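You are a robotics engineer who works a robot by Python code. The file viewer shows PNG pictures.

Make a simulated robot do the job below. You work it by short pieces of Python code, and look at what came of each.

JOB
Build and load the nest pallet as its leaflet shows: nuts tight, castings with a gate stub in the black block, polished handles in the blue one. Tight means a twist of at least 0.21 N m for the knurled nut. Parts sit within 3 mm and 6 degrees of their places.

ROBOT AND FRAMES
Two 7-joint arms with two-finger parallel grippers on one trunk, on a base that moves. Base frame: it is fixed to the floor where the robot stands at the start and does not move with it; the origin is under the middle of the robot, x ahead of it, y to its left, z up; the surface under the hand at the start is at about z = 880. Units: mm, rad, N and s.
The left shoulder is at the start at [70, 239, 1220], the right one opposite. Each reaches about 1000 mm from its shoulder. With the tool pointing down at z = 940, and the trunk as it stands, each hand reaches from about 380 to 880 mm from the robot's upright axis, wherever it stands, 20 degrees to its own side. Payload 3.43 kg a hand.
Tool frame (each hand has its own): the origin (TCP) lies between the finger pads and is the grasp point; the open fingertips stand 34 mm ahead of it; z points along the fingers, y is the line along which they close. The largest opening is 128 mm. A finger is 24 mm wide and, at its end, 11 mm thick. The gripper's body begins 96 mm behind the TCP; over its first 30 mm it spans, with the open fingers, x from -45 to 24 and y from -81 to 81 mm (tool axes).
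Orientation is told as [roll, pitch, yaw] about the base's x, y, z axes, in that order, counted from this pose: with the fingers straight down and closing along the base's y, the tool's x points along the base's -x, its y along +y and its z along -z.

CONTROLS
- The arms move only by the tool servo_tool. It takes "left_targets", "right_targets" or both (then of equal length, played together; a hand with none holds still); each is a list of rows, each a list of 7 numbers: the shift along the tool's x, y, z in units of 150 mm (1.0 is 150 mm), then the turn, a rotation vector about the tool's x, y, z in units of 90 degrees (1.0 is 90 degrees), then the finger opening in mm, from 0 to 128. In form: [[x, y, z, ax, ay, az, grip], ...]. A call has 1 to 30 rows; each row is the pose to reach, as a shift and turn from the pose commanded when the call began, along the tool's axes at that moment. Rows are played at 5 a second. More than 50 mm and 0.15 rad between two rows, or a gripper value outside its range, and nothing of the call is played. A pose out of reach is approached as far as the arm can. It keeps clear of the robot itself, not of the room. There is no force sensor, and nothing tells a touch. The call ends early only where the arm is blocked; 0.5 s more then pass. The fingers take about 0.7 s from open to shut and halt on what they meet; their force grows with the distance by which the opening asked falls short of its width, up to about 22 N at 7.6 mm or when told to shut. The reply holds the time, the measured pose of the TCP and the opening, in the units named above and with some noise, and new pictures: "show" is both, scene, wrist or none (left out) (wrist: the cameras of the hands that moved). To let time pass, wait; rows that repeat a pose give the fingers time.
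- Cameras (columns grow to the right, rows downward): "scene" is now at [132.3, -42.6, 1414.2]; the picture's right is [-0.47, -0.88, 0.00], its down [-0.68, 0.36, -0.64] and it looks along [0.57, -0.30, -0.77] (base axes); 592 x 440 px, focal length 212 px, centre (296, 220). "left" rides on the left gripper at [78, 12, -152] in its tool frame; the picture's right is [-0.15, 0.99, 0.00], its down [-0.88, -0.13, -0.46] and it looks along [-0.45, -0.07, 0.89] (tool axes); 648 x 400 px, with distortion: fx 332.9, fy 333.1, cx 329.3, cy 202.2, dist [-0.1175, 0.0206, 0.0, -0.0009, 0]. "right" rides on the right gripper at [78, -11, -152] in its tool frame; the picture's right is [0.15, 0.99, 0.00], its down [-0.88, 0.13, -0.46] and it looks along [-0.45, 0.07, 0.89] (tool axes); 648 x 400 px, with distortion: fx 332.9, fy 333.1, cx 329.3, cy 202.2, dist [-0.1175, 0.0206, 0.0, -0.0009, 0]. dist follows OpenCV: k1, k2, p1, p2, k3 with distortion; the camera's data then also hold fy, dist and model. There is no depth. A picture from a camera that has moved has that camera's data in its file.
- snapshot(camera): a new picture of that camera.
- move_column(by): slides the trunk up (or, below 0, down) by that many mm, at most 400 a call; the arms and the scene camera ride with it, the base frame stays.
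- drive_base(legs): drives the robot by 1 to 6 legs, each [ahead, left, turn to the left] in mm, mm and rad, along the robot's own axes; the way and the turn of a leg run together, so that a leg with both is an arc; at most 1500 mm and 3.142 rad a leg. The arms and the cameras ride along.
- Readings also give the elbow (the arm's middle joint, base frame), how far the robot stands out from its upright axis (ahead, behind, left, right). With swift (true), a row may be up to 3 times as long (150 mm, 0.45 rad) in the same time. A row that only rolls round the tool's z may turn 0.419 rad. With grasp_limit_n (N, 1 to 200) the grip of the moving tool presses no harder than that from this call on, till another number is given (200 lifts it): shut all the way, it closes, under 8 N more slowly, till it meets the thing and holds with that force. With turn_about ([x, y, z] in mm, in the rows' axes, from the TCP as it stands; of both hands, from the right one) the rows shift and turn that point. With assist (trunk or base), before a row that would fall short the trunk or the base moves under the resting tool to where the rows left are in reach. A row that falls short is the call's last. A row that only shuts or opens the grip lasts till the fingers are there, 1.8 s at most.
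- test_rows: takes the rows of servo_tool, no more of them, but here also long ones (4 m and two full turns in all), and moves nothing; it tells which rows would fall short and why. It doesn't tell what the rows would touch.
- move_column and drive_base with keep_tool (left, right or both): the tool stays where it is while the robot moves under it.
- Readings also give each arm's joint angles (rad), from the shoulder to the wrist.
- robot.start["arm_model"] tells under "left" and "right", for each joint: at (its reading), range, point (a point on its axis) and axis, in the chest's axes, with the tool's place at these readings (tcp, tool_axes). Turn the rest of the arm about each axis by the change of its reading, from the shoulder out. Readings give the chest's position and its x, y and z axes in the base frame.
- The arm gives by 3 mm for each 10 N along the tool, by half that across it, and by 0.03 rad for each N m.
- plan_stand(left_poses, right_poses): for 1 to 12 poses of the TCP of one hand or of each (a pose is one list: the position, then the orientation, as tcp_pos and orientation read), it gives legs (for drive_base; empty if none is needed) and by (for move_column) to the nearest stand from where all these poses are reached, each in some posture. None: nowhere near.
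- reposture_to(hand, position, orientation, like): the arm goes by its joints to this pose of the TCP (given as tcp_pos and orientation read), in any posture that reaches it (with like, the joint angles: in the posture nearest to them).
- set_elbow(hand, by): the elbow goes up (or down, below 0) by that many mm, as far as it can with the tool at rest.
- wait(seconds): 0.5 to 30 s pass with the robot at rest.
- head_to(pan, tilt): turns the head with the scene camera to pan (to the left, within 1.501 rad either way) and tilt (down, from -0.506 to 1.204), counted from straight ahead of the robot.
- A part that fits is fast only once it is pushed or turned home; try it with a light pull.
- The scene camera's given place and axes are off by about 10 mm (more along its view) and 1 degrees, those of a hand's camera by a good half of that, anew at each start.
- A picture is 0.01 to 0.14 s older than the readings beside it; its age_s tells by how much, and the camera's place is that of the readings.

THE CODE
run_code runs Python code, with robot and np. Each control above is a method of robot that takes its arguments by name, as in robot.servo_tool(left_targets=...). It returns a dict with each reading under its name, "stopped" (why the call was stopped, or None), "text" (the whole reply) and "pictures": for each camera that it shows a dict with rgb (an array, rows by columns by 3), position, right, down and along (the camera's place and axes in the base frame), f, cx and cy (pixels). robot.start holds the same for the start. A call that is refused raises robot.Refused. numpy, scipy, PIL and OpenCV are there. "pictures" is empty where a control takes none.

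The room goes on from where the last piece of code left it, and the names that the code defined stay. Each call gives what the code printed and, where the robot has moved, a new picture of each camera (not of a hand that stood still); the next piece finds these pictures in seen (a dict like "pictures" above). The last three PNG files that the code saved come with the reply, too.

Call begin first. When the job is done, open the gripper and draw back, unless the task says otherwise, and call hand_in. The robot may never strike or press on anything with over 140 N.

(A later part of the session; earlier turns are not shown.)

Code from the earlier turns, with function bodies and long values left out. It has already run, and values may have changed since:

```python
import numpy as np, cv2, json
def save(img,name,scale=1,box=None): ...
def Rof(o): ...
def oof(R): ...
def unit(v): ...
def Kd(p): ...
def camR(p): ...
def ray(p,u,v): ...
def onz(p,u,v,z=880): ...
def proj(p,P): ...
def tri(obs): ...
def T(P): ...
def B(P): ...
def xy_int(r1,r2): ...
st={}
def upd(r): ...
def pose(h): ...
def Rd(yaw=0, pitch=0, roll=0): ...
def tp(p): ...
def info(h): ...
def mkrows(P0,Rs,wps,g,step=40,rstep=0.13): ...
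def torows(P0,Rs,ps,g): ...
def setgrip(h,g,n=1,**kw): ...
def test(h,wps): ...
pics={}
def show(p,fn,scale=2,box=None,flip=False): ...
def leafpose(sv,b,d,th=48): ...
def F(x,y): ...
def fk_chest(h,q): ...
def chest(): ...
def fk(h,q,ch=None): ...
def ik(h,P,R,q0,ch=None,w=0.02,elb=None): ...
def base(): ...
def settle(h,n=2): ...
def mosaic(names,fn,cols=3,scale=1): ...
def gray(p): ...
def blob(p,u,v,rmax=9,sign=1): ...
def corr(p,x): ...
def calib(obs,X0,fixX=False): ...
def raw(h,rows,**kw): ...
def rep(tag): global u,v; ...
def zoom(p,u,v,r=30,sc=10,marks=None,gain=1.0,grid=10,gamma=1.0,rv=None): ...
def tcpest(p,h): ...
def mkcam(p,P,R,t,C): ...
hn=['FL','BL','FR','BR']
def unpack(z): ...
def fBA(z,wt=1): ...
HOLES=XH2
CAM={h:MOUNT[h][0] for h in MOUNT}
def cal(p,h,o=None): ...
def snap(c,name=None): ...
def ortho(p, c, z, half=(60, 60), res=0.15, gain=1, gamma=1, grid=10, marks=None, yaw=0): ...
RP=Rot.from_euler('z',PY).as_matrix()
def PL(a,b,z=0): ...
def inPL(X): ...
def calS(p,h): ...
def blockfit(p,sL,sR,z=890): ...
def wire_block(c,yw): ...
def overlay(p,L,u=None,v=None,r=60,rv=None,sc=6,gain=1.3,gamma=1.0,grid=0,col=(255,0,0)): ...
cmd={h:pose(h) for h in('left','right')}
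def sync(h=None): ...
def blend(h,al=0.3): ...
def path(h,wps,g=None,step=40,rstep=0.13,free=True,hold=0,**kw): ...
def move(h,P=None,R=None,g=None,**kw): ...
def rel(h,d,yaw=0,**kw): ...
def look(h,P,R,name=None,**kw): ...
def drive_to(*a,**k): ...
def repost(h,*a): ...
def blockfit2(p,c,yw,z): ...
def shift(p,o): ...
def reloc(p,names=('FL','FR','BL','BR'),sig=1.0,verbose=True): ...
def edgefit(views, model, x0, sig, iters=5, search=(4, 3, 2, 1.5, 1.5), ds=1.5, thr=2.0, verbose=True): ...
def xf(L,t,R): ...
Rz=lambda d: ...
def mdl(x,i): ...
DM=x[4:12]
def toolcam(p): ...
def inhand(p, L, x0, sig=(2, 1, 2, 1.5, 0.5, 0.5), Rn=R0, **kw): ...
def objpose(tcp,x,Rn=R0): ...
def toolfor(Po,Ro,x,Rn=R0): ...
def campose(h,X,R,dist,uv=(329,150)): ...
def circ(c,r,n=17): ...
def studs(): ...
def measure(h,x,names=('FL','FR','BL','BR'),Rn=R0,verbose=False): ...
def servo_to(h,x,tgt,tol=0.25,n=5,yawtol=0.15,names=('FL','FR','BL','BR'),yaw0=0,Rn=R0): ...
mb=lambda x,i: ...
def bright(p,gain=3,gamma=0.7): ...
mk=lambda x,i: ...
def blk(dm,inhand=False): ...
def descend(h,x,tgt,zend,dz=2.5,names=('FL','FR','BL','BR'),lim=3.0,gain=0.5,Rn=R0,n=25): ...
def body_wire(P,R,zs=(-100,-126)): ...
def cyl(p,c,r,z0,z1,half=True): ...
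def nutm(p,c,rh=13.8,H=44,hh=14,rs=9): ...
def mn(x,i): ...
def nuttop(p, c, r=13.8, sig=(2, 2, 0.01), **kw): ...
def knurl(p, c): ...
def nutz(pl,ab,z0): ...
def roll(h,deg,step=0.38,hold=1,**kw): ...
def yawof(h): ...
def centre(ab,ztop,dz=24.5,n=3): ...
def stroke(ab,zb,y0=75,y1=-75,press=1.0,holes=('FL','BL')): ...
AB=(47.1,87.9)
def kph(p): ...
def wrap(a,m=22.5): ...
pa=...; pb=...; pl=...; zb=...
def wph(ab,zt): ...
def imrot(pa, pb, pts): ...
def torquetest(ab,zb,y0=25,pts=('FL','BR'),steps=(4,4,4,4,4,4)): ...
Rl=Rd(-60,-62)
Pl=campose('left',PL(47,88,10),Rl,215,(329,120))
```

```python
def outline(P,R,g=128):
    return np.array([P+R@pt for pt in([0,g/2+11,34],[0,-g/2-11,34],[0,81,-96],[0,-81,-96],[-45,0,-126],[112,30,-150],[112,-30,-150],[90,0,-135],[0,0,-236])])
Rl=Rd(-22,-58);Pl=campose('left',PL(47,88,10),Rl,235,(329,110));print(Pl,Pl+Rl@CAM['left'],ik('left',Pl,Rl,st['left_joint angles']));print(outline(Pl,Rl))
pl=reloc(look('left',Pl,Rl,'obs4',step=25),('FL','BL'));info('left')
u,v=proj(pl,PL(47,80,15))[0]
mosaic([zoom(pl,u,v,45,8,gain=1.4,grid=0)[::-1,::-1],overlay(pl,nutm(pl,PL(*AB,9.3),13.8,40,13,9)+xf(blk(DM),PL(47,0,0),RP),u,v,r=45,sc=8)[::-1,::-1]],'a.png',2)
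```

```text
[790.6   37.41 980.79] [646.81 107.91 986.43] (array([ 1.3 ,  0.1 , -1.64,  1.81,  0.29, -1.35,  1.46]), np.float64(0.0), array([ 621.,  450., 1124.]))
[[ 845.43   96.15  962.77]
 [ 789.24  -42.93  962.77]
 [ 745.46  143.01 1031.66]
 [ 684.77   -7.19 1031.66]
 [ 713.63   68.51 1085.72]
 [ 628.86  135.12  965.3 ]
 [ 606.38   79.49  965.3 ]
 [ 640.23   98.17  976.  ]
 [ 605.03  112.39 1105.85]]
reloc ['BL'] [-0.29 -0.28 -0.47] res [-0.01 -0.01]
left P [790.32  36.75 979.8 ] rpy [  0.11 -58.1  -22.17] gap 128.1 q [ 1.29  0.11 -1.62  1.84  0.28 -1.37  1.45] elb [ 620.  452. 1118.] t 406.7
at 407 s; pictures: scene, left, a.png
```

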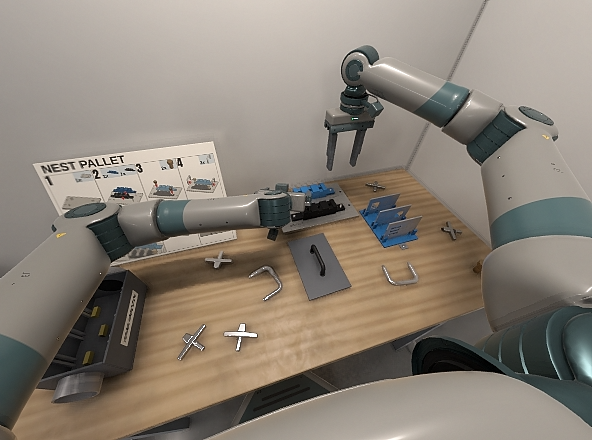

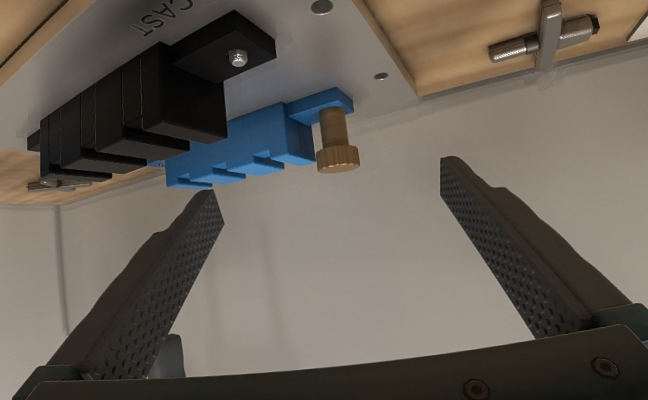

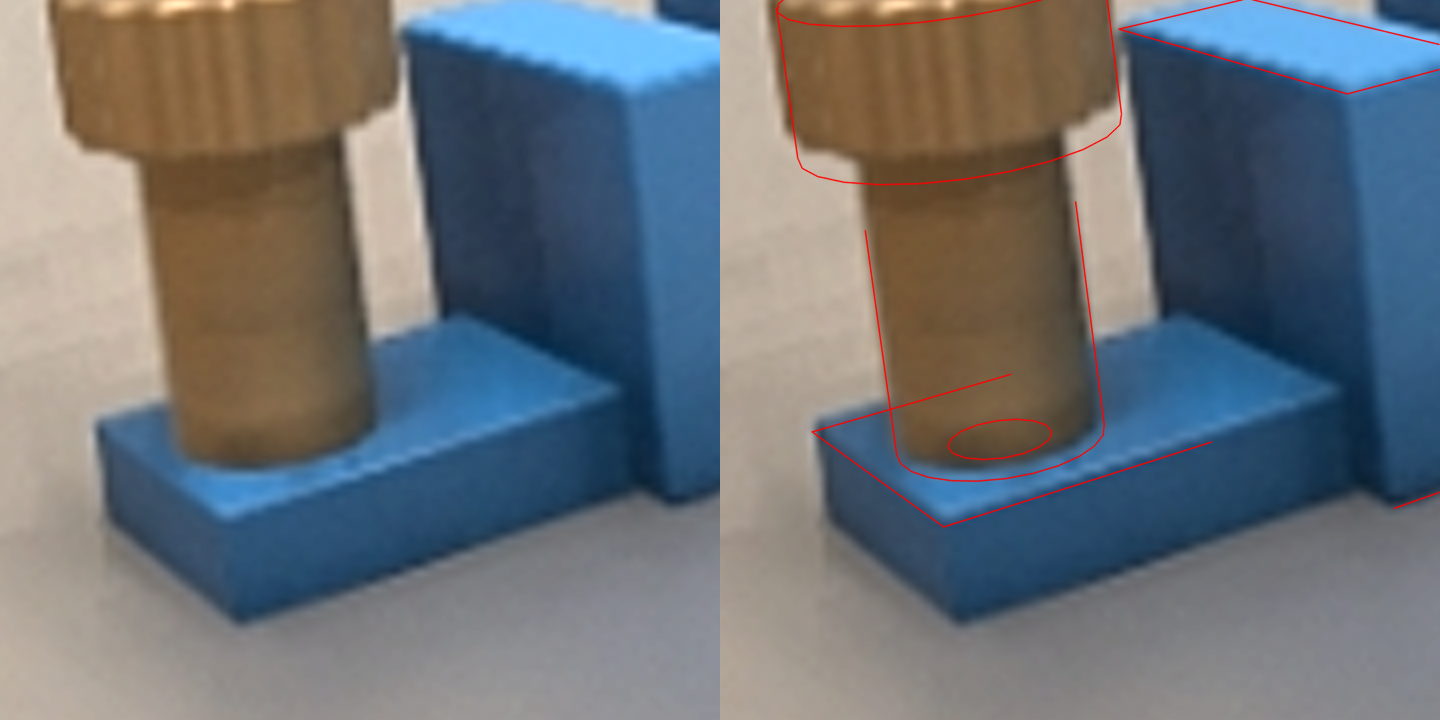

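```python
path('left',[((720,90,1060),Rd(-22,-45)),((620,260,1130),Rd(-10,-15)),((600,400,1150),Rd(0))]);info('left')
move('right',(640,-170,1080),Rd(0));info('right')
drive_to(-60,270);info('right')
N2=onz(pics['r_b'],172,54,921);print(N2)
for P in [(N2[0]+10,-280,1040),(N2[0]+10,N2[1]+20,1010)]:
    q,e,el=ik('right',np.array(P),Rd(-20),st['right_joint angles']);print(q,e,el)
    if el[1]<-450: break
    p=look('right',P,Rd(-20));info('right')
x,Lw=nuttop(p,[N2[0],N2[1],920],sig=(4,4,.01));print(x)
save(overlay(p,Lw,r=45,sc=7),'a.png')
```

```text
left P [ 600.18  401.65 1147.9 ] rpy [-0.29  0.11 -0.11] gap 128.1 q [ 1.79  0.81 -1.38  2.19  1.9  -1.76  1.42] elb [ 513.  724. 1315.] t 409.9 
right P [ 640.19 -167.12 1080.1 ] rpy [-0.4  -0.4  -0.11] gap 70.3 q [ 1.54  1.14 -1.29  2.1   1.67 -1.8   0.99] elb [ 426. -418. 1237.] t 411.6 
base (array([-57.53, 267.99]), 0.008999999999999952) None
right P [ 442.16  -91.06 1080.8 ] rpy [-0.23 -0.23 -0.23] gap 70.3 q [ 1.54  1.14 -1.29  2.1   1.68 -1.8   0.98] elb [ 230. -344. 1240.] t 413.6 
[ 418.04 -438.12  921.  ]
[ 1.46  1.44 -1.34  1.85  1.59 -1.69  0.77] 0.0 [ 110. -386. 1236.]
right P [ 428.78 -279.7  1040.6 ] rpy [ -0.29   0.11 -19.94] gap 70.3 q [ 1.41  1.44 -1.27  1.86  1.59 -1.71  0.78] elb [ 111. -390. 1235.] t 416.2 
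[ 1.36  1.48 -1.31  1.49  1.55 -1.62  0.37] 0.0 [  91. -391. 1231.]
right P [ 429.01 -417.33 1011.8 ] rpy [  0.17  -0.11 -19.82] gap 70.3 q [ 1.33  1.49 -1.26  1.51  1.55 -1.62  0.38] elb [  89. -392. 1230.] t 417.6 
edgefit n 31 of 32 mad 0.35
[ 418.08 -442.09  920.  ]
at 418 s; pictures: scene, right, left, a.png
```

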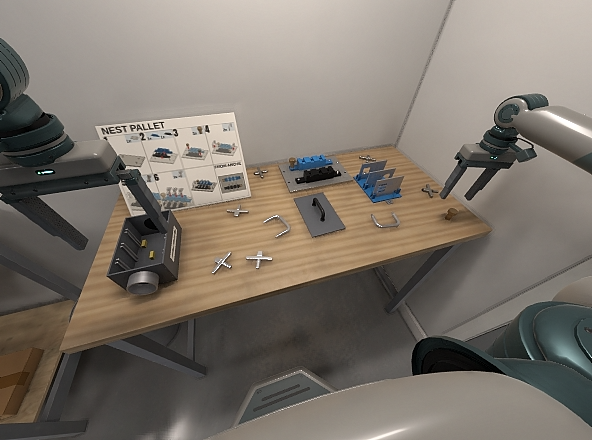

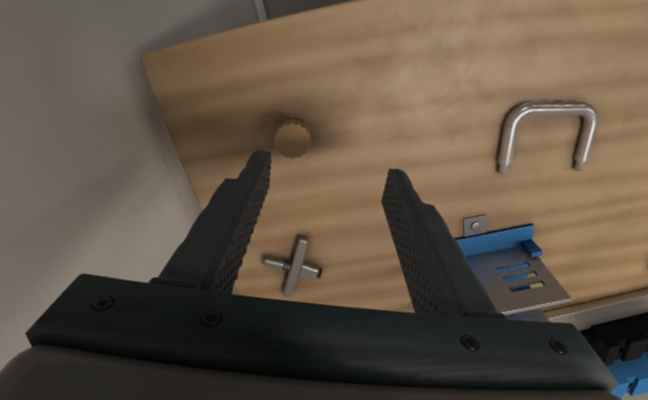

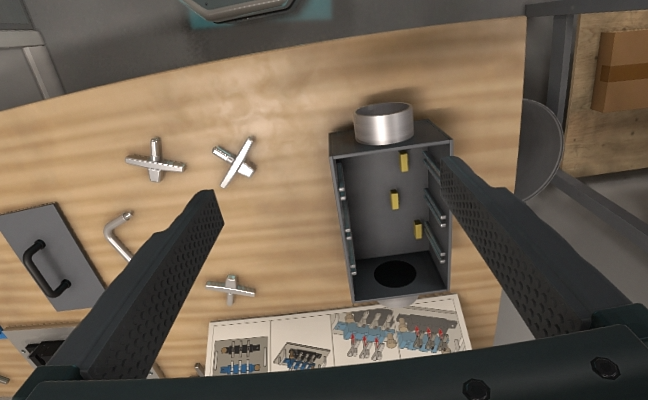

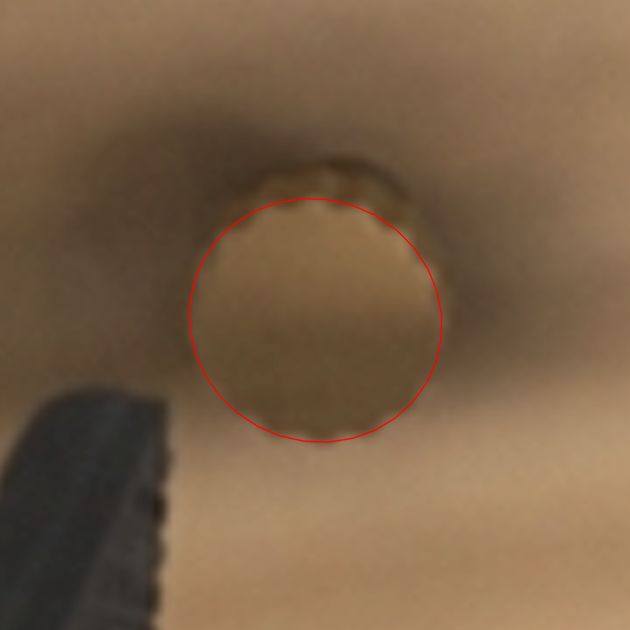

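```python
p=look('right',(x[0],x[1],970),Rd(-20),g=50);x,Lw=nuttop(p,x);d=x-p['tcp'][0];print(x,d)
rel('right',(d[0],d[1],944.5-p['tcp'][0][2]),step=8,hold=2)
for i in range(2):
    p=snap('right');x,Lw=nuttop(p,x);d=x-p['tcp'][0];print(x,d)
    if np.hypot(d[0],d[1])<0.5: break
    rel('right',(d[0],d[1],0),hold=1)
print(setgrip('right',32,2),setgrip('right',0,3))
rel('right',(0,0,25),step=12);move('right',(450,-380,1060),Rd(-10));info('right')
move('right',(540,-60,1060),Rd(0));info('right')
p=snap('right');c=toolcam(p);xx,Lw=nuttop(c,[0,0,24.7]);print(xx)
save(overlay(c,Lw,r=45,sc=7),'a.png')
```

```text
edgefit n 29 of 32 mad 0.23
[ 417.65 -443.26  920.  ] [  0.06  -0.55 -48.63]
edgefit n 29 of 32 mad 0.34
[ 418.57 -442.86  920.  ] [ -0.71   0.7  -25.08]
edgefit n 30 of 32 mad 0.38
[ 418.09 -441.9   920.  ] [ -0.9   -0.01 -24.48]
32.3 27.6
right P [ 450.29 -380.85 1061.1 ] rpy [ -0.23   0.   -10.08] gap 27.6 q [ 1.38  1.43 -1.19  1.55  1.53 -1.76  0.3 ] elb [ 113. -390. 1235.] t 425.4 
right P [ 541.04  -58.11 1058.8 ] rpy [0.23 0.06 0.06] gap 27.6 q [ 1.43  0.92 -1.22  1.81  1.54 -1.82  0.88] elb [ 303. -287. 1214.] t 428.2 
edgefit n 27 of 32 mad 0.38
[ 0.69 -0.07 24.7 ]
at 428 s; pictures: scene, right, a.png
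```

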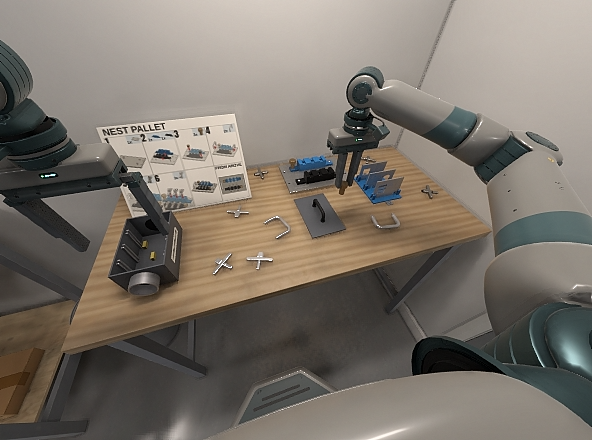

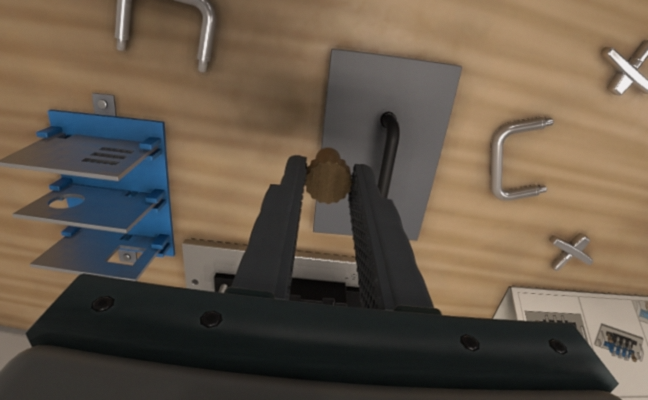

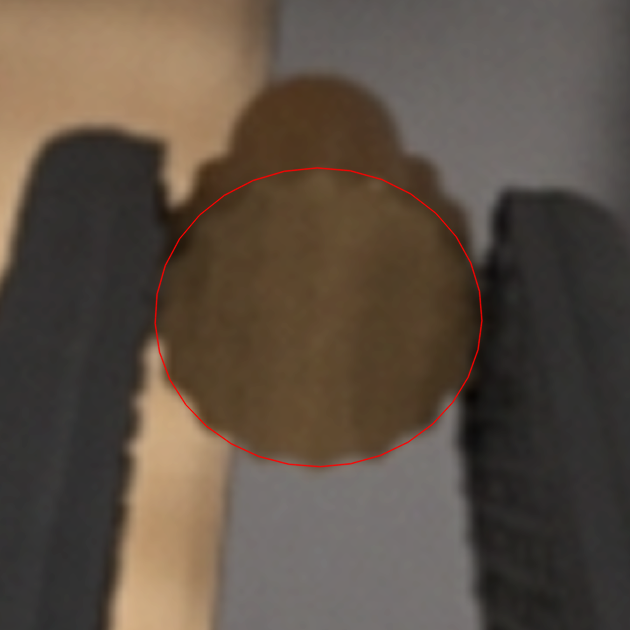

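```python
drive_to(130,190);info('right');info('left')
AB=(-46.9,-88.1);xn=np.array([0.65,0.1,64.8,0,0,0])
P,R=toolfor(PL(*AB,50),RP,xn);move('right',P,R,hold=1)
P,R=toolfor(PL(*AB,29),RP,xn);move('right',P,R,step=10,hold=2);info('right')
o,rv,p=measure('right',xn,('FR','BR','FL'),verbose=True)
p=servo_to('right',xn,(*AB,26),names=('FR','BR','FL'),n=4,tol=.3,yawtol=5)
save(zoom(p,328,170,100,5,gain=1.4,grid=0,rv=70),'a.png')
```

```text
base (array([131.73, 190.27]), 0.012999999999999956) None
right P [ 733.84 -133.18 1057.4 ] rpy [-0.17  0.23  0.23] gap 27.6 q [ 1.43  0.91 -1.22  1.8   1.54 -1.83  0.88] elb [ 494. -368. 1215.] t 430.4 
left P [ 594.44  400.56 1149.2 ] rpy [-0.17  0.17  0.06] gap 128.1 q [ 1.78  0.81 -1.38  2.19  1.89 -1.75  1.42] elb [ 508.  720. 1316.] t 430.4 
right P [ 753.97 -156.03  988.2 ] rpy [-0.06 -0.11  0.29] gap 27.6 q [ 1.32  0.92 -1.25  1.72  1.44 -1.72  0.77] elb [ 491. -367. 1186.] t 433.3 
reloc ['FR', 'BR', 'FL'] [-0.15 -0.79 -1.14] res [-0.44 -0.02  0.44 -0.48  0.06  0.48]
 at [-47.96 -87.66  29.62] [-0.06 -0.11 -0.08]
 at [-47.64 -89.54  27.5 ] [-0.06  0.   -0.08]
 at [-47.34 -88.85  24.7 ] [-0.06  0.   -0.08]
 at [-46.86 -88.02  25.97] [-0.06  0.   -0.08]
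at 435 s; pictures: scene, right, left, a.png
```

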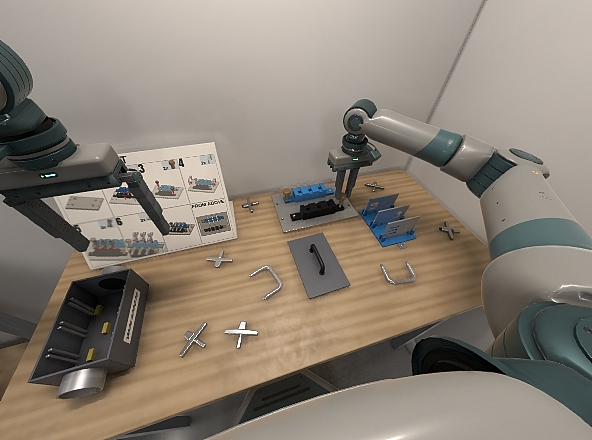

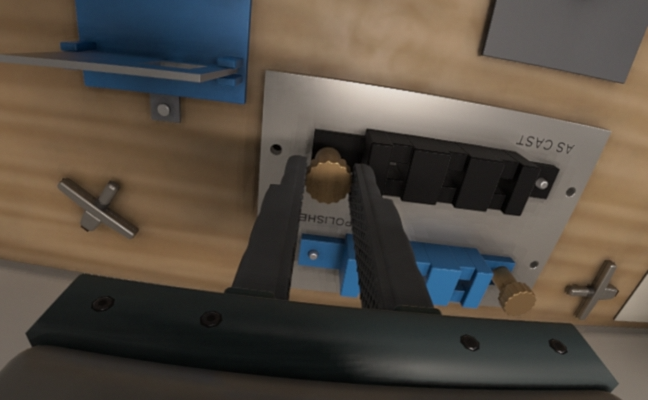

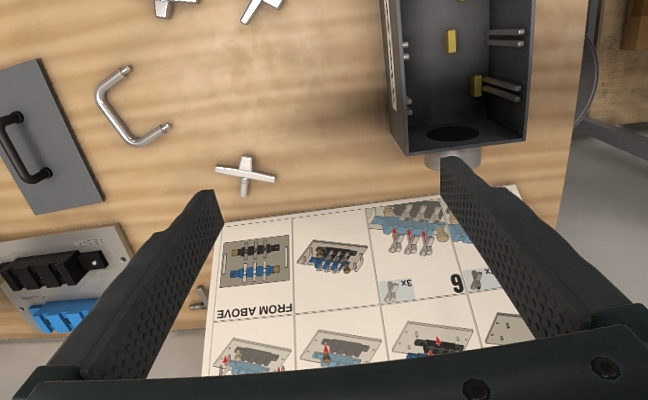

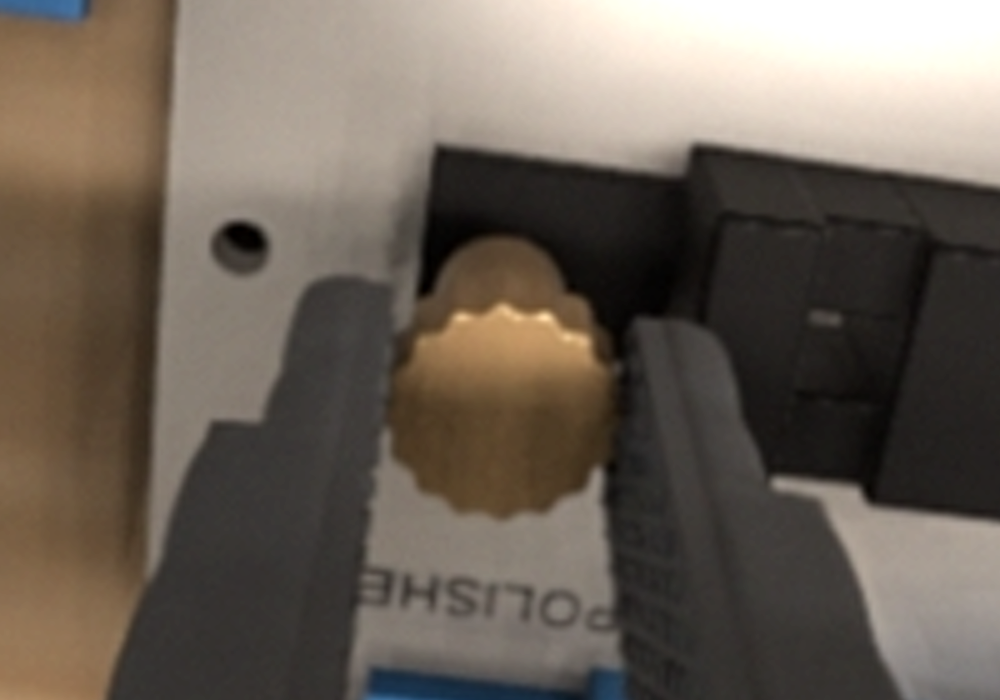

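```python
def platem(A=98,Bh=140,z=1.15,c=(0,0),rh=4.5):
    L=[[PL(c[0]+a,c[1]+b,z) for a,b in((-A,-Bh),(-A,Bh),(A,Bh),(A,-Bh),(-A,-Bh))]]
    return L
vs=[pics['calR%d'%i] for i in(0,1,2,3,4,6,9,10)]+[pics['calL%d'%i] for i in(2,3,4,5,7)]
x=edgefit(vs,lambda x,i:platem(x[0],x[1],x[2],x[3:5]),[98,140,1.1,0,0],[1,1,1,.5,.5],search=(2,1.5,1.2),iters=3,ds=5,thr=4);print(x);PM=x
def reloc2(p,sig=1.0,verbose=True,extra=None):
    L=platem(PM[0],PM[1],PM[2],PM[3:5]);L2=[circ(HOLES[n]+[0,0,.3],4.55,13) for n in hn]
    L=L+L2+(extra or [])
    o=edgefit([p],lambda x,i:[np.array(l)-x for l in L],[0,0,0],[sig]*3,search=(3,2,1.5),iters=3,ds=2.5,thr=4,verbose=verbose)
    if verbose: print('reloc2',o)
    return shift(p,o)
import time;t0=time.time()
p=snap('right');q1=reloc(p);q2=reloc2(p);print(time.time()-t0)
for k in('calR2','calR3','calR8','calL3','calL8'): reloc2(pics[k])
```

```text
edgefit n 2069 of 2470 mad 0.14
[ 97.69 139.98   0.14   0.19   0.01]
reloc ['FL', 'FR', 'BL'] [ 0.78 -1.04 -1.64] res [ 0.06  0.23  0.11 -0.32 -0.24  0.13]
edgefit n 300 of 426 mad 0.1
reloc2 [ 0.86 -1.2  -1.53]
5.16802191734314
edgefit n 349 of 426 mad 0.1
reloc2 [-0.06 -0.03 -0.02]
edgefit n 385 of 426 mad 0.1
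reloc2 [-0.12 -0.08  0.14]
edgefit n 327 of 426 mad 0.12
reloc2 [ 0.4   0.04 -0.08]
edgefit n 390 of 426 mad 0.1
reloc2 [0.09 0.09 0.07]
edgefit n 391 of 426 mad 0.1
reloc2 [ 0.32  0.11 -0.01]
at 435 s; pictures: none, as the robot has not moved
```

```python
NM=('FR','FL','BL')
p=servo_to('right',xn,(*AB,25.5),names=NM,n=3,tol=.35,yawtol=5)
p=descend('right',xn,AB,13,dz=1.5,names=NM,lim=2.3)
o,rv,p=measure('right',xn,NM);print(o)
c=toolcam(p);xx,Lw=nuttop(c,[0,0,24.7]);print(xx)
if o[2]<17:
    rel('right',(0,0,0.8),hold=1,free=False)
    Pc,Rc=cmd['right'];ax=Pc+Rc@xn[:3];wps=[]
    for yw in np.linspace(-10,-90,10):
        R=Rz(yw)@Rc;wps.append((ax-R@xn[:3]+[0,0,yw/360*1.25],R))
    path('right',wps,free=False,hold=1,rstep=0.14);info('right')
    o,rv,p=measure('right',xn,verbose=True);print(o,rv,cmd['right'][0]-p['tcp'][0])
    rel('right',(0,0,1.0),hold=1,free=False);setgrip('right',38,3)
save(zoom(snap('right'),328,170,100,5,gain=1.4,grid=0,rv=70),'a.png')
```

```text
at [-46.76 -88.08  25.88] [-0.06  0.   -0.08]
[-46.3  -87.31  24.64] [-0.06  0.   -0.08] lag [ 0.38  0.5  -0.2 ]
[-47.27 -88.1   23.  ] [-0.06 -0.    0.04] lag [ 1.05  0.89 -0.05]
[-47.23 -88.47  21.07] [-0.06  0.   -0.08] lag [1.19 1.27 0.37]
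[-46.63 -87.75  20.36] [-0.06  0.   -0.08] lag [ 0.76  0.73 -0.42]
[-47.1  -87.89  18.58] [-0.06 -0.    0.04] lag [ 1.09  0.7  -0.14]
[-47.   -87.92  17.58] [-0.11  0.17 -0.13] lag [ 0.9   0.55 -0.63]
[-47.39 -87.89  16.35] [-0.11  0.17 -0.13] lag [ 1.34  0.44 -0.91]
[-47.41 -87.87  16.49] [-0.17  0.17 -0.13] lag [ 1.61  0.25 -2.55]
[-47.41 -87.87  16.46]
edgefit n 31 of 32 mad 0.28
[ 0.6  -0.15 24.7 ]
right P [ 755.69 -154.96  975.1 ] rpy [ -0.17  -0.11 -89.73] gap 27.6 q [ 1.26  0.91 -1.19  1.7   1.4  -1.73  2.33] elb [ 488. -362. 1163.] t 444.7 
reloc ['BR'] [ 0.02 -0.06  0.04] res [0. 0.]
[-47.21 -87.1   17.19] [ -0.23   0.05 -90.09] [ 1.47 -0.43 -2.76]
at 446 s; pictures: scene, right, a.png
```

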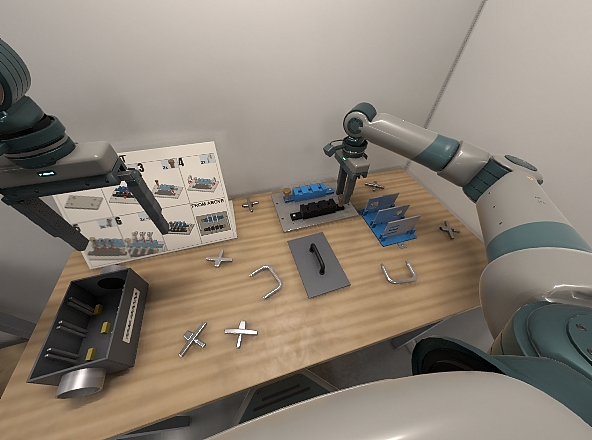

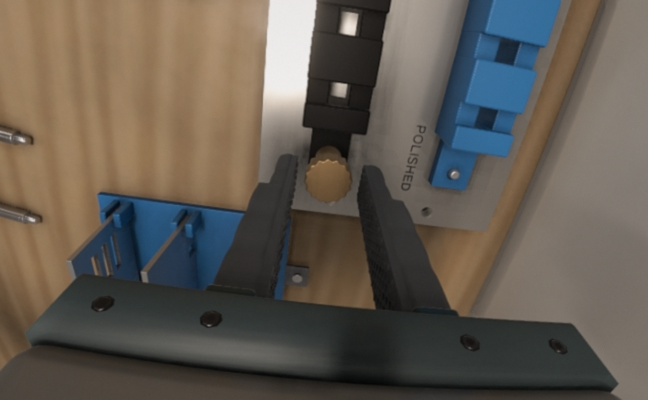

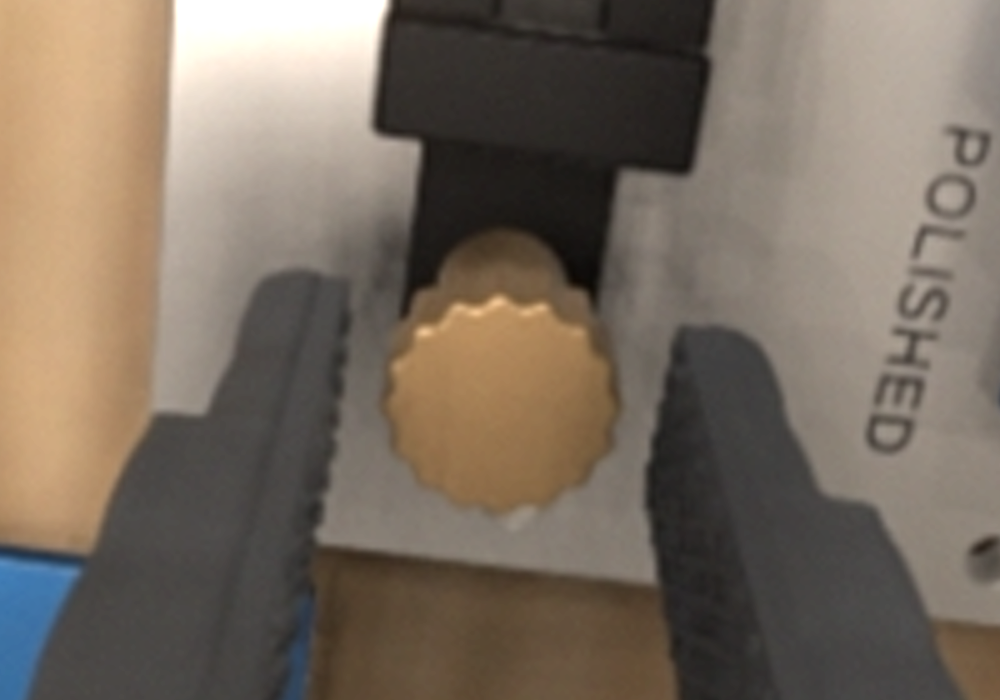

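```python
upd(robot.set_elbow(hand='right',by=70));info('right')
def stroke2(ab,zb,y0=90,y1=-90,press=1.0):
    roll('right',y0-yawof('right'));blend('right');move('right',None,Rd(y0),free=False)
    d,q,x=centre(ab,zb+40)
    gp=setgrip('right',0,3)
    if press: rel('right',(0,0,-press),free=False)
    pa=snap('right');roll('right',y1-y0);P,R=pose('right');lag=y1-np.degrees(oof(R)[2]);pb=snap('right')
    xa,xb_=[nuttop(toolcam(q),[0,0,24.5],verbose=False)[0] for q in(pa,pb)]
    setgrip('right',38,2)
    sl=wrap(kph(pa)-kph(pb))
    print('d',d,'gap',gp,'slip',round(sl,1),'shift',xb_-xa,'lag',round(lag,2),'z',round(zb,2),'t',st['time_s'])
    return sl,np.linalg.norm(xb_-xa),pa,pb
zb=15.6
for i in range(10):
    sl,sh,pa,pb=stroke2(AB,zb)
    if abs(sl)>3 or sh>1.0: break
    zb=max(10.2,zb-0.625)
info('right')
mosaic([zoom(q,328,175,45,7,gain=1.4,grid=0) for q in(pa,pb)],'a.png',2)
```

```text
right P [ 756.06 -155.56  974.5 ] rpy [ -0.23  -0.11 -89.84] gap 38.6 q [ 1.4   0.93 -1.39  1.7   1.47 -1.62  2.34] elb [ 491. -369. 1197.] t 447.4 
d [-0.11  0.17 -0.21] gap 27.5 slip -0.4 shift [ 0.02 -0.81 -0.  ] lag 0.36 z 15.6 t 457.2
d [-0.77 -0.14  0.28] gap 27.8 slip -0.4 shift [ 0.33 -0.77  0.  ] lag 0.01 z 14.97 t 467.1
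d [-0.01  1.49 -2.93] gap 27.3 slip -0.6 shift [ 0.23 -0.76 -0.  ] lag -0.1 z 14.35 t 476.9
d [ 0.33 -0.2  -0.56] gap 27.6 slip -0.3 shift [ 0.06 -1.04  0.  ] lag 0.18 z 13.72 t 485.6
right P [ 756.14 -154.76  970.5 ] rpy [ -0.06  -0.29 -90.18] gap 38.4 q [ 1.33  0.92 -1.29  1.71  1.44 -1.68  2.35] elb [ 492. -364. 1177.] t 485.6
at 486 s; pictures: scene, right, a.png
```

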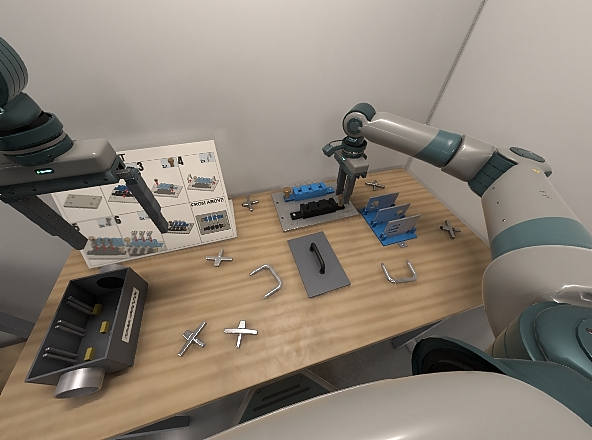

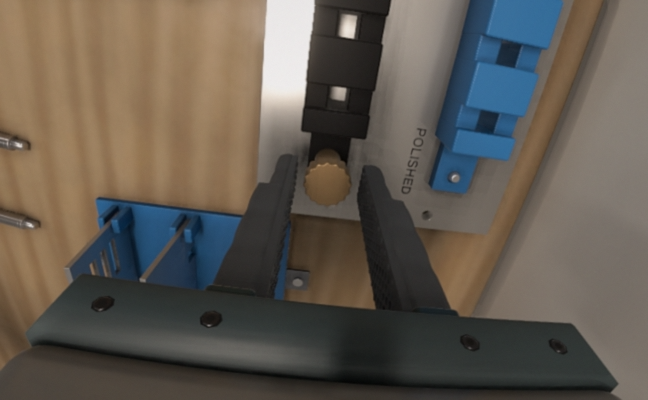

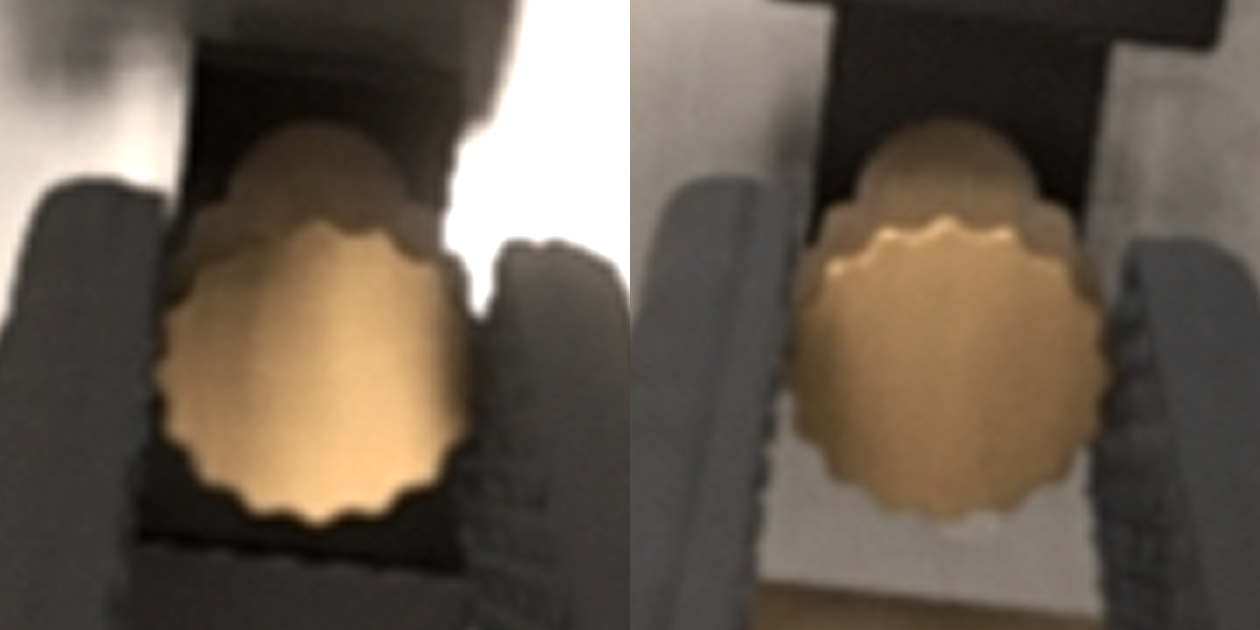

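```python
zb=13.1
for i in range(7):
    sl,sh,pa,pb=stroke2(AB,zb,y0=65,y1=-105)
    if abs(sl)>3 or sh>1.8: break
    zb=max(10.2,zb-0.59)
info('right')
mosaic([zoom(q,328,175,45,7,gain=1.4,grid=0) for q in(pa,pb)],'a.png',2)
```

```text
d [-0.06 -0.07 -0.32] gap 27.7 slip -0.4 shift [ 0.15 -0.48  0.  ] lag 0.02 z 13.1 t 493.9
d [ 0.41  0.27 -2.29] gap 27.4 slip 0.2 shift [-0.37 -0.53  0.  ] lag 0.14 z 12.51 t 503.2
d [-1.6  -0.97  3.12] gap 27.3 slip -0.6 shift [-0.25 -0.54 -0.  ] lag 0.25 z 11.92 t 512.9
d [ 0.1   0.19 -0.91] gap 27.3 slip 5.0 shift [-0.46 -0.41  0.  ] lag -0.26 z 11.33 t 522.2
right P [ 756.51 -154.6   966.9 ] rpy [  -0.06   -0.06 -105.08] gap 38.1 q [ 1.28  0.91 -1.23  1.7   1.41 -1.71  2.6 ] elb [ 488. -361. 1170.] t 522.2
at 522 s; pictures: scene, right, a.png
```

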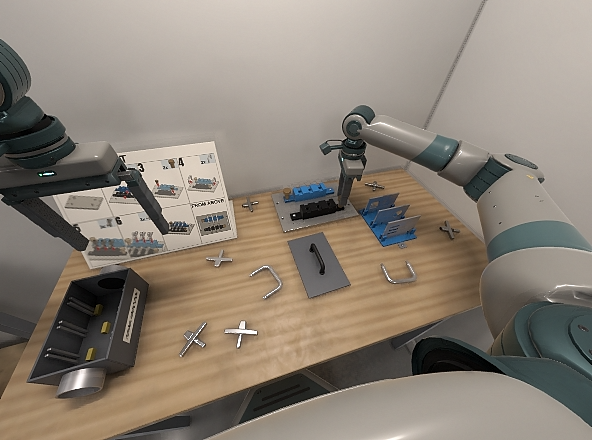

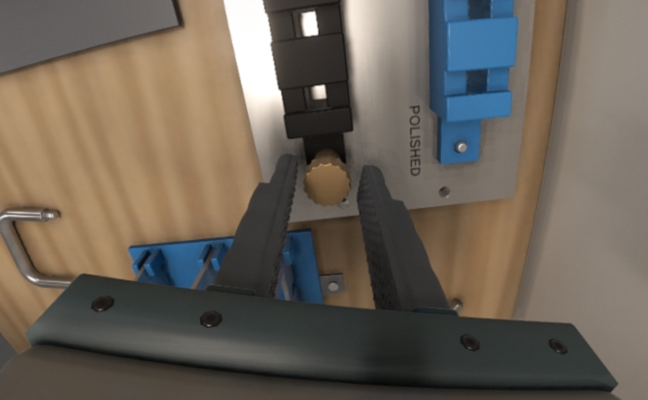

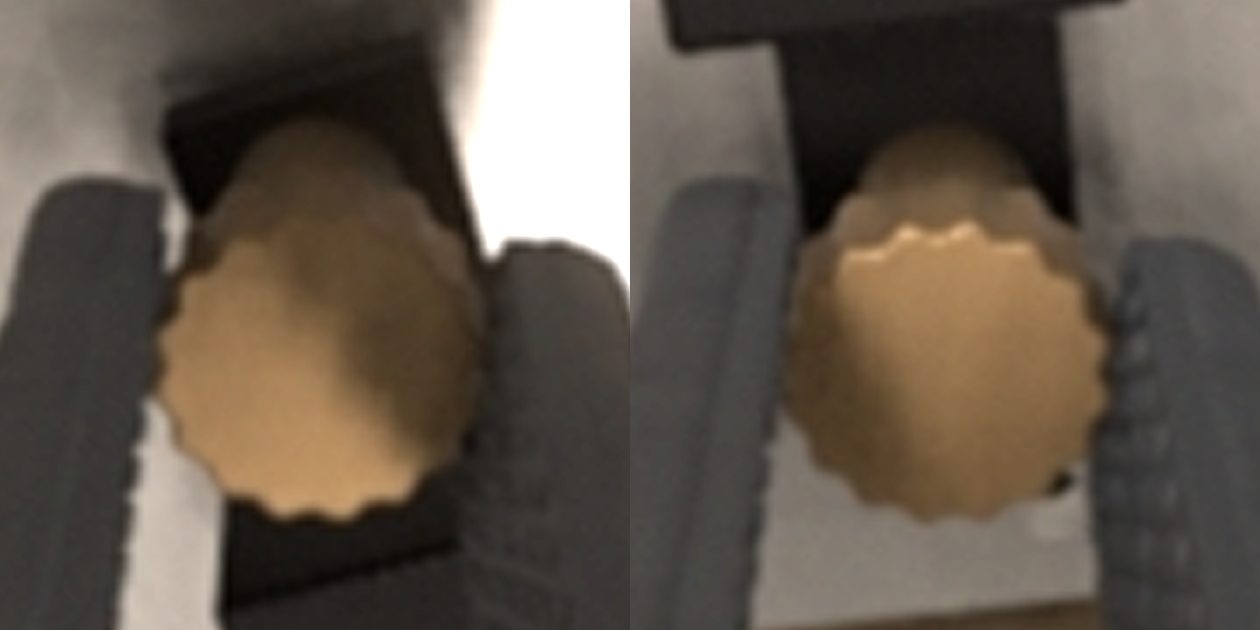

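```python
q,q2=torquetest(AB,10.2,y0=25,pts=('FL','FR'))
```

```text
centred [ 0.24 -0.07 -0.55] ((np.float64(7.2), np.float64(0.17)), array([-46.89, -87.77,  50.2 ])) 0.019
27.4 0.019
cmd 21.0 lag 0.54 knurl (np.float64(7.2), np.float64(0.12)) [-47.   -87.85  50.2 ] 27.4 0.396
cmd 17.0 lag 0.48 knurl (np.float64(5.3), np.float64(0.16)) [-46.87 -87.51  50.2 ] 27.4 0.464
cmd 13.0 lag 0.46 knurl (np.float64(4.5), np.float64(0.15)) [-46.84 -87.63  50.2 ] 27.7 0.539
cmd 9.0 lag 0.4 knurl (np.float64(4.5), np.float64(0.18)) [-46.83 -87.68  50.2 ] 27.4 0.607
cmd 5.0 lag 0.39 knurl (np.float64(3.6), np.float64(0.19)) [-46.75 -88.84  50.2 ] 27.5 0.675
cmd 1.0 lag 0.38 knurl (np.float64(2.6), np.float64(0.2)) [-46.85 -88.01  50.2 ] 27.5 0.745
release: yaw change rad -0.008 by picture deg -0.5780704928976749 (np.float64(3.3), np.float64(0.2)) [-46.88 -87.34  50.2 ] 0.754
at 531 s; pictures: scene, right
```

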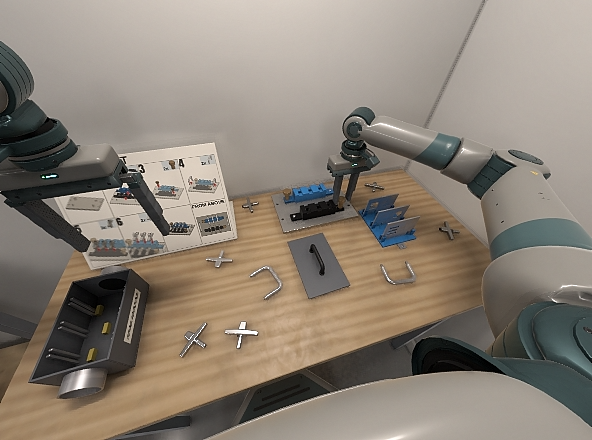

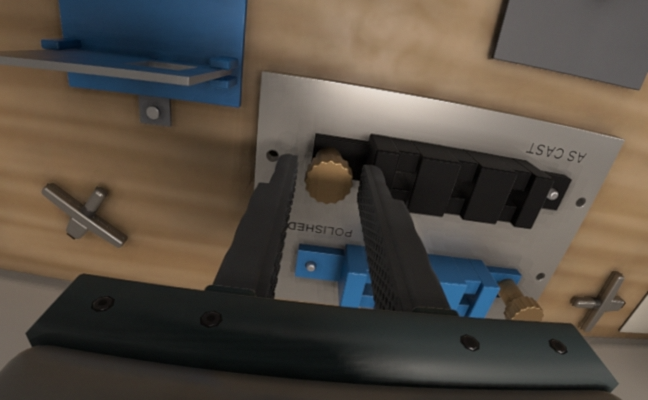

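```python
q,q2=torquetest(AB,10.2,y0=25,pts=('FL','FR'),steps=(8,8,8))
roll('right',25-yawof('right'));print(wph(AB,50.2)[:2])
```

```text
centred [0.09 0.38 0.13] ((np.float64(3.5), np.float64(0.13)), array([-46.68, -87.53,  50.2 ])) 0.021
27.3 0.02
cmd 17.0 lag 0.65 knurl (np.float64(2.8), np.float64(0.15)) [-47.12 -87.76  50.2 ] 27.4 0.463
cmd 9.0 lag 0.34 knurl (np.float64(1.0), np.float64(0.17)) [-46.61 -87.85  50.2 ] 27.4 0.609
cmd 1.0 lag 0.6 knurl (np.float64(0.1), np.float64(0.21)) [-46.96 -87.93  50.2 ] 27.4 0.749
release: yaw change rad -0.01 by picture deg -0.5515168558293084 (np.float64(0.2), np.float64(0.2)) [-47.26 -88.11  50.2 ] 0.754
((np.float64(22.4), np.float64(0.13)), array([-46.82, -87.94,  50.2 ]))
at 539 s; pictures: scene, right
```

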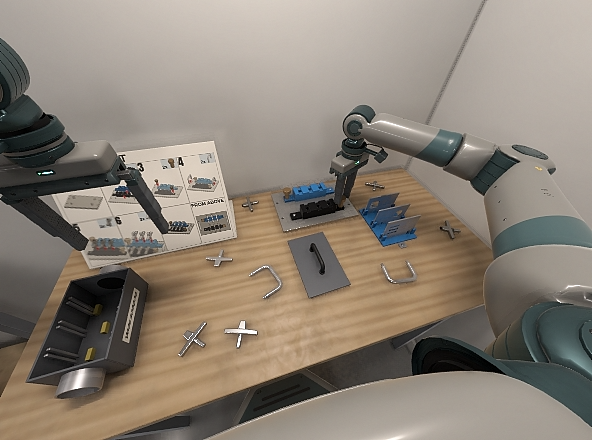

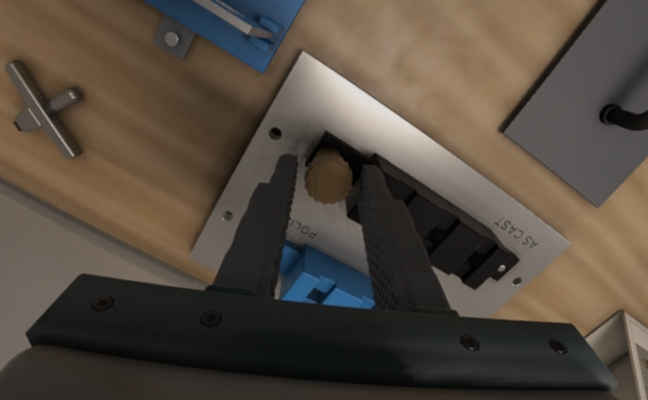

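```python
def creep(ab,n,deg=50,y0=10):
    last=None
    for i in range(n+1):
        roll('right',y0-yawof('right'));blend('right');move('right',None,Rd(y0),free=False)
        d,q,x=centre(ab,50.2,n=3);k=wph(ab,50.2)[0]
        print('phase',k,'change',None if last is None else round(wrap(k[0]-last),1));last=k[0]
        if i==n: break
        setgrip('right',0,3);roll('right',-deg,step=0.2,hold=2);ya=st['right_orientation'][2];setgrip('right',38,4);print('   unwind',round(st['right_orientation'][2]-ya,4))
creep(AB,4)
```

```text
phase (np.float64(22.3), np.float64(0.19)) change None
   unwind 0.0
phase (np.float64(18.0), np.float64(0.18)) change -4.3
   unwind 0.0
phase (np.float64(17.4), np.float64(0.18)) change -0.6
   unwind -0.011
phase (np.float64(16.7), np.float64(0.19)) change -0.7
   unwind -0.009
phase (np.float64(15.9), np.float64(0.17)) change -0.8
at 564 s; pictures: scene, right
```

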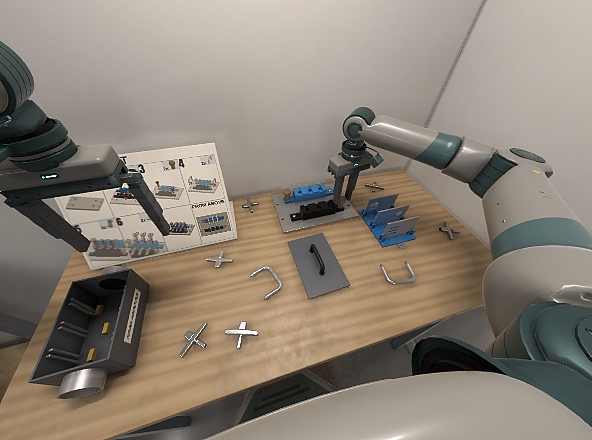

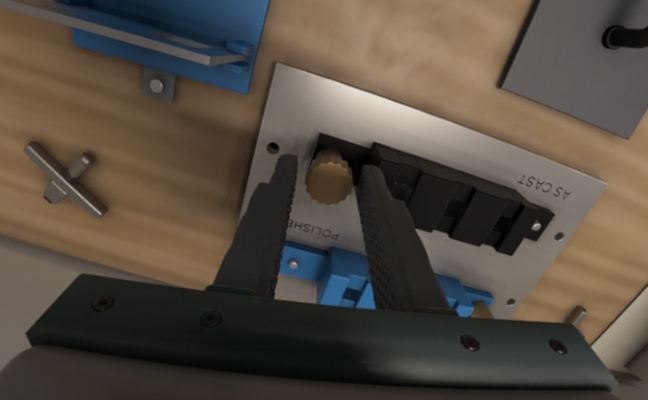

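```python
rel('right',(0,0,45),step=12,free=False);sync('right')
AB1=(47.1,87.9)
move('right',PL(*AB1,115),Rd(10));look('right',PL(*AB1,92),Rd(10),step=12)
q=reloc(snap('right'));d=PL(*AB1,92)-q['tcp'][0];print(d)
rel('right',d+[0,0,-17.5],step=6,hold=1)
creep(AB1,3)
rel('right',(0,0,45),step=12,free=False);sync('right');move('right',(780,-90,1060),Rd(0));info('right')
p=snap('right');reloc2(p)
```

```text
reloc ['FL', 'BL'] [ 0.18 -0.2   1.08] res [ 0.03 -0.04 -0.04  0.05]
[ 0.16 -1.88  0.87]
phase (np.float64(1.7), np.float64(0.18)) change None
   unwind -0.01
phase (np.float64(0.8), np.float64(0.17)) change -0.9
   unwind -0.008
phase (np.float64(0.5), np.float64(0.2)) change -0.3
   unwind -0.008
phase (np.float64(22.4), np.float64(0.18)) change -0.6
right P [ 778.71  -89.78 1061.4 ] rpy [0.23 0.4  0.34] gap 37.6 q [ 1.46  0.77 -1.24  1.64  1.51 -1.82  0.86] elb [ 541. -319. 1219.] t 592.5 
edgefit n 372 of 426 mad 0.1
reloc2 [ 0.37 -0.27 -0.25]
at 592 s; pictures: scene, right
```

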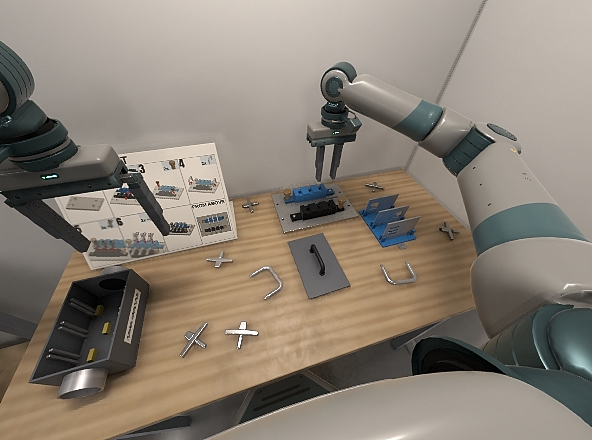

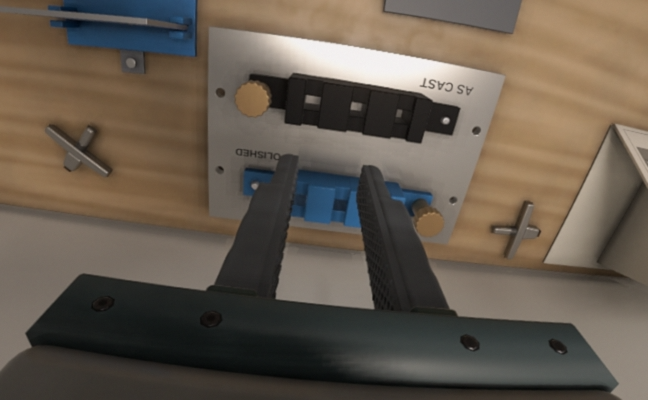

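```python
move('right',(700,-120,1100),Rd(0));info('right')
for k,(P,R) in dict(u0=((560,190,1000),Rd(-70)),u1=((545,165,960),Rd(-70))).items():
    look('left',P,R,k);info('left')
save(ortho(pics['u0'],(545,150),886,(65,55),0.15),'a.png')
save(ortho(pics['c1a'],(545,150),886,(65,55),0.15),'b.png')
```

```text
right P [ 699.78 -118.93 1101.1 ] rpy [0.23 0.4  0.34] gap 37.6 q [ 1.48  0.93 -1.18  1.9   1.63 -1.89  0.98] elb [ 492. -367. 1231.] t 594.3 
left P [557.11 189.55 999.7 ] rpy [  0.29   0.17 -70.19] gap 128.1 q [ 1.51  0.27 -1.52  2.16  1.53 -1.63  0.64] elb [ 617.  519. 1219.] t 597.1 
left P [543.61 166.52 960.3 ] rpy [  0.11  -0.06 -70.07] gap 128.1 q [ 1.45  0.21 -1.59  2.14  1.45 -1.6   0.69] elb [ 621.  496. 1194.] t 598.1
at 598 s; pictures: scene, right, left, a.png, b.png
```

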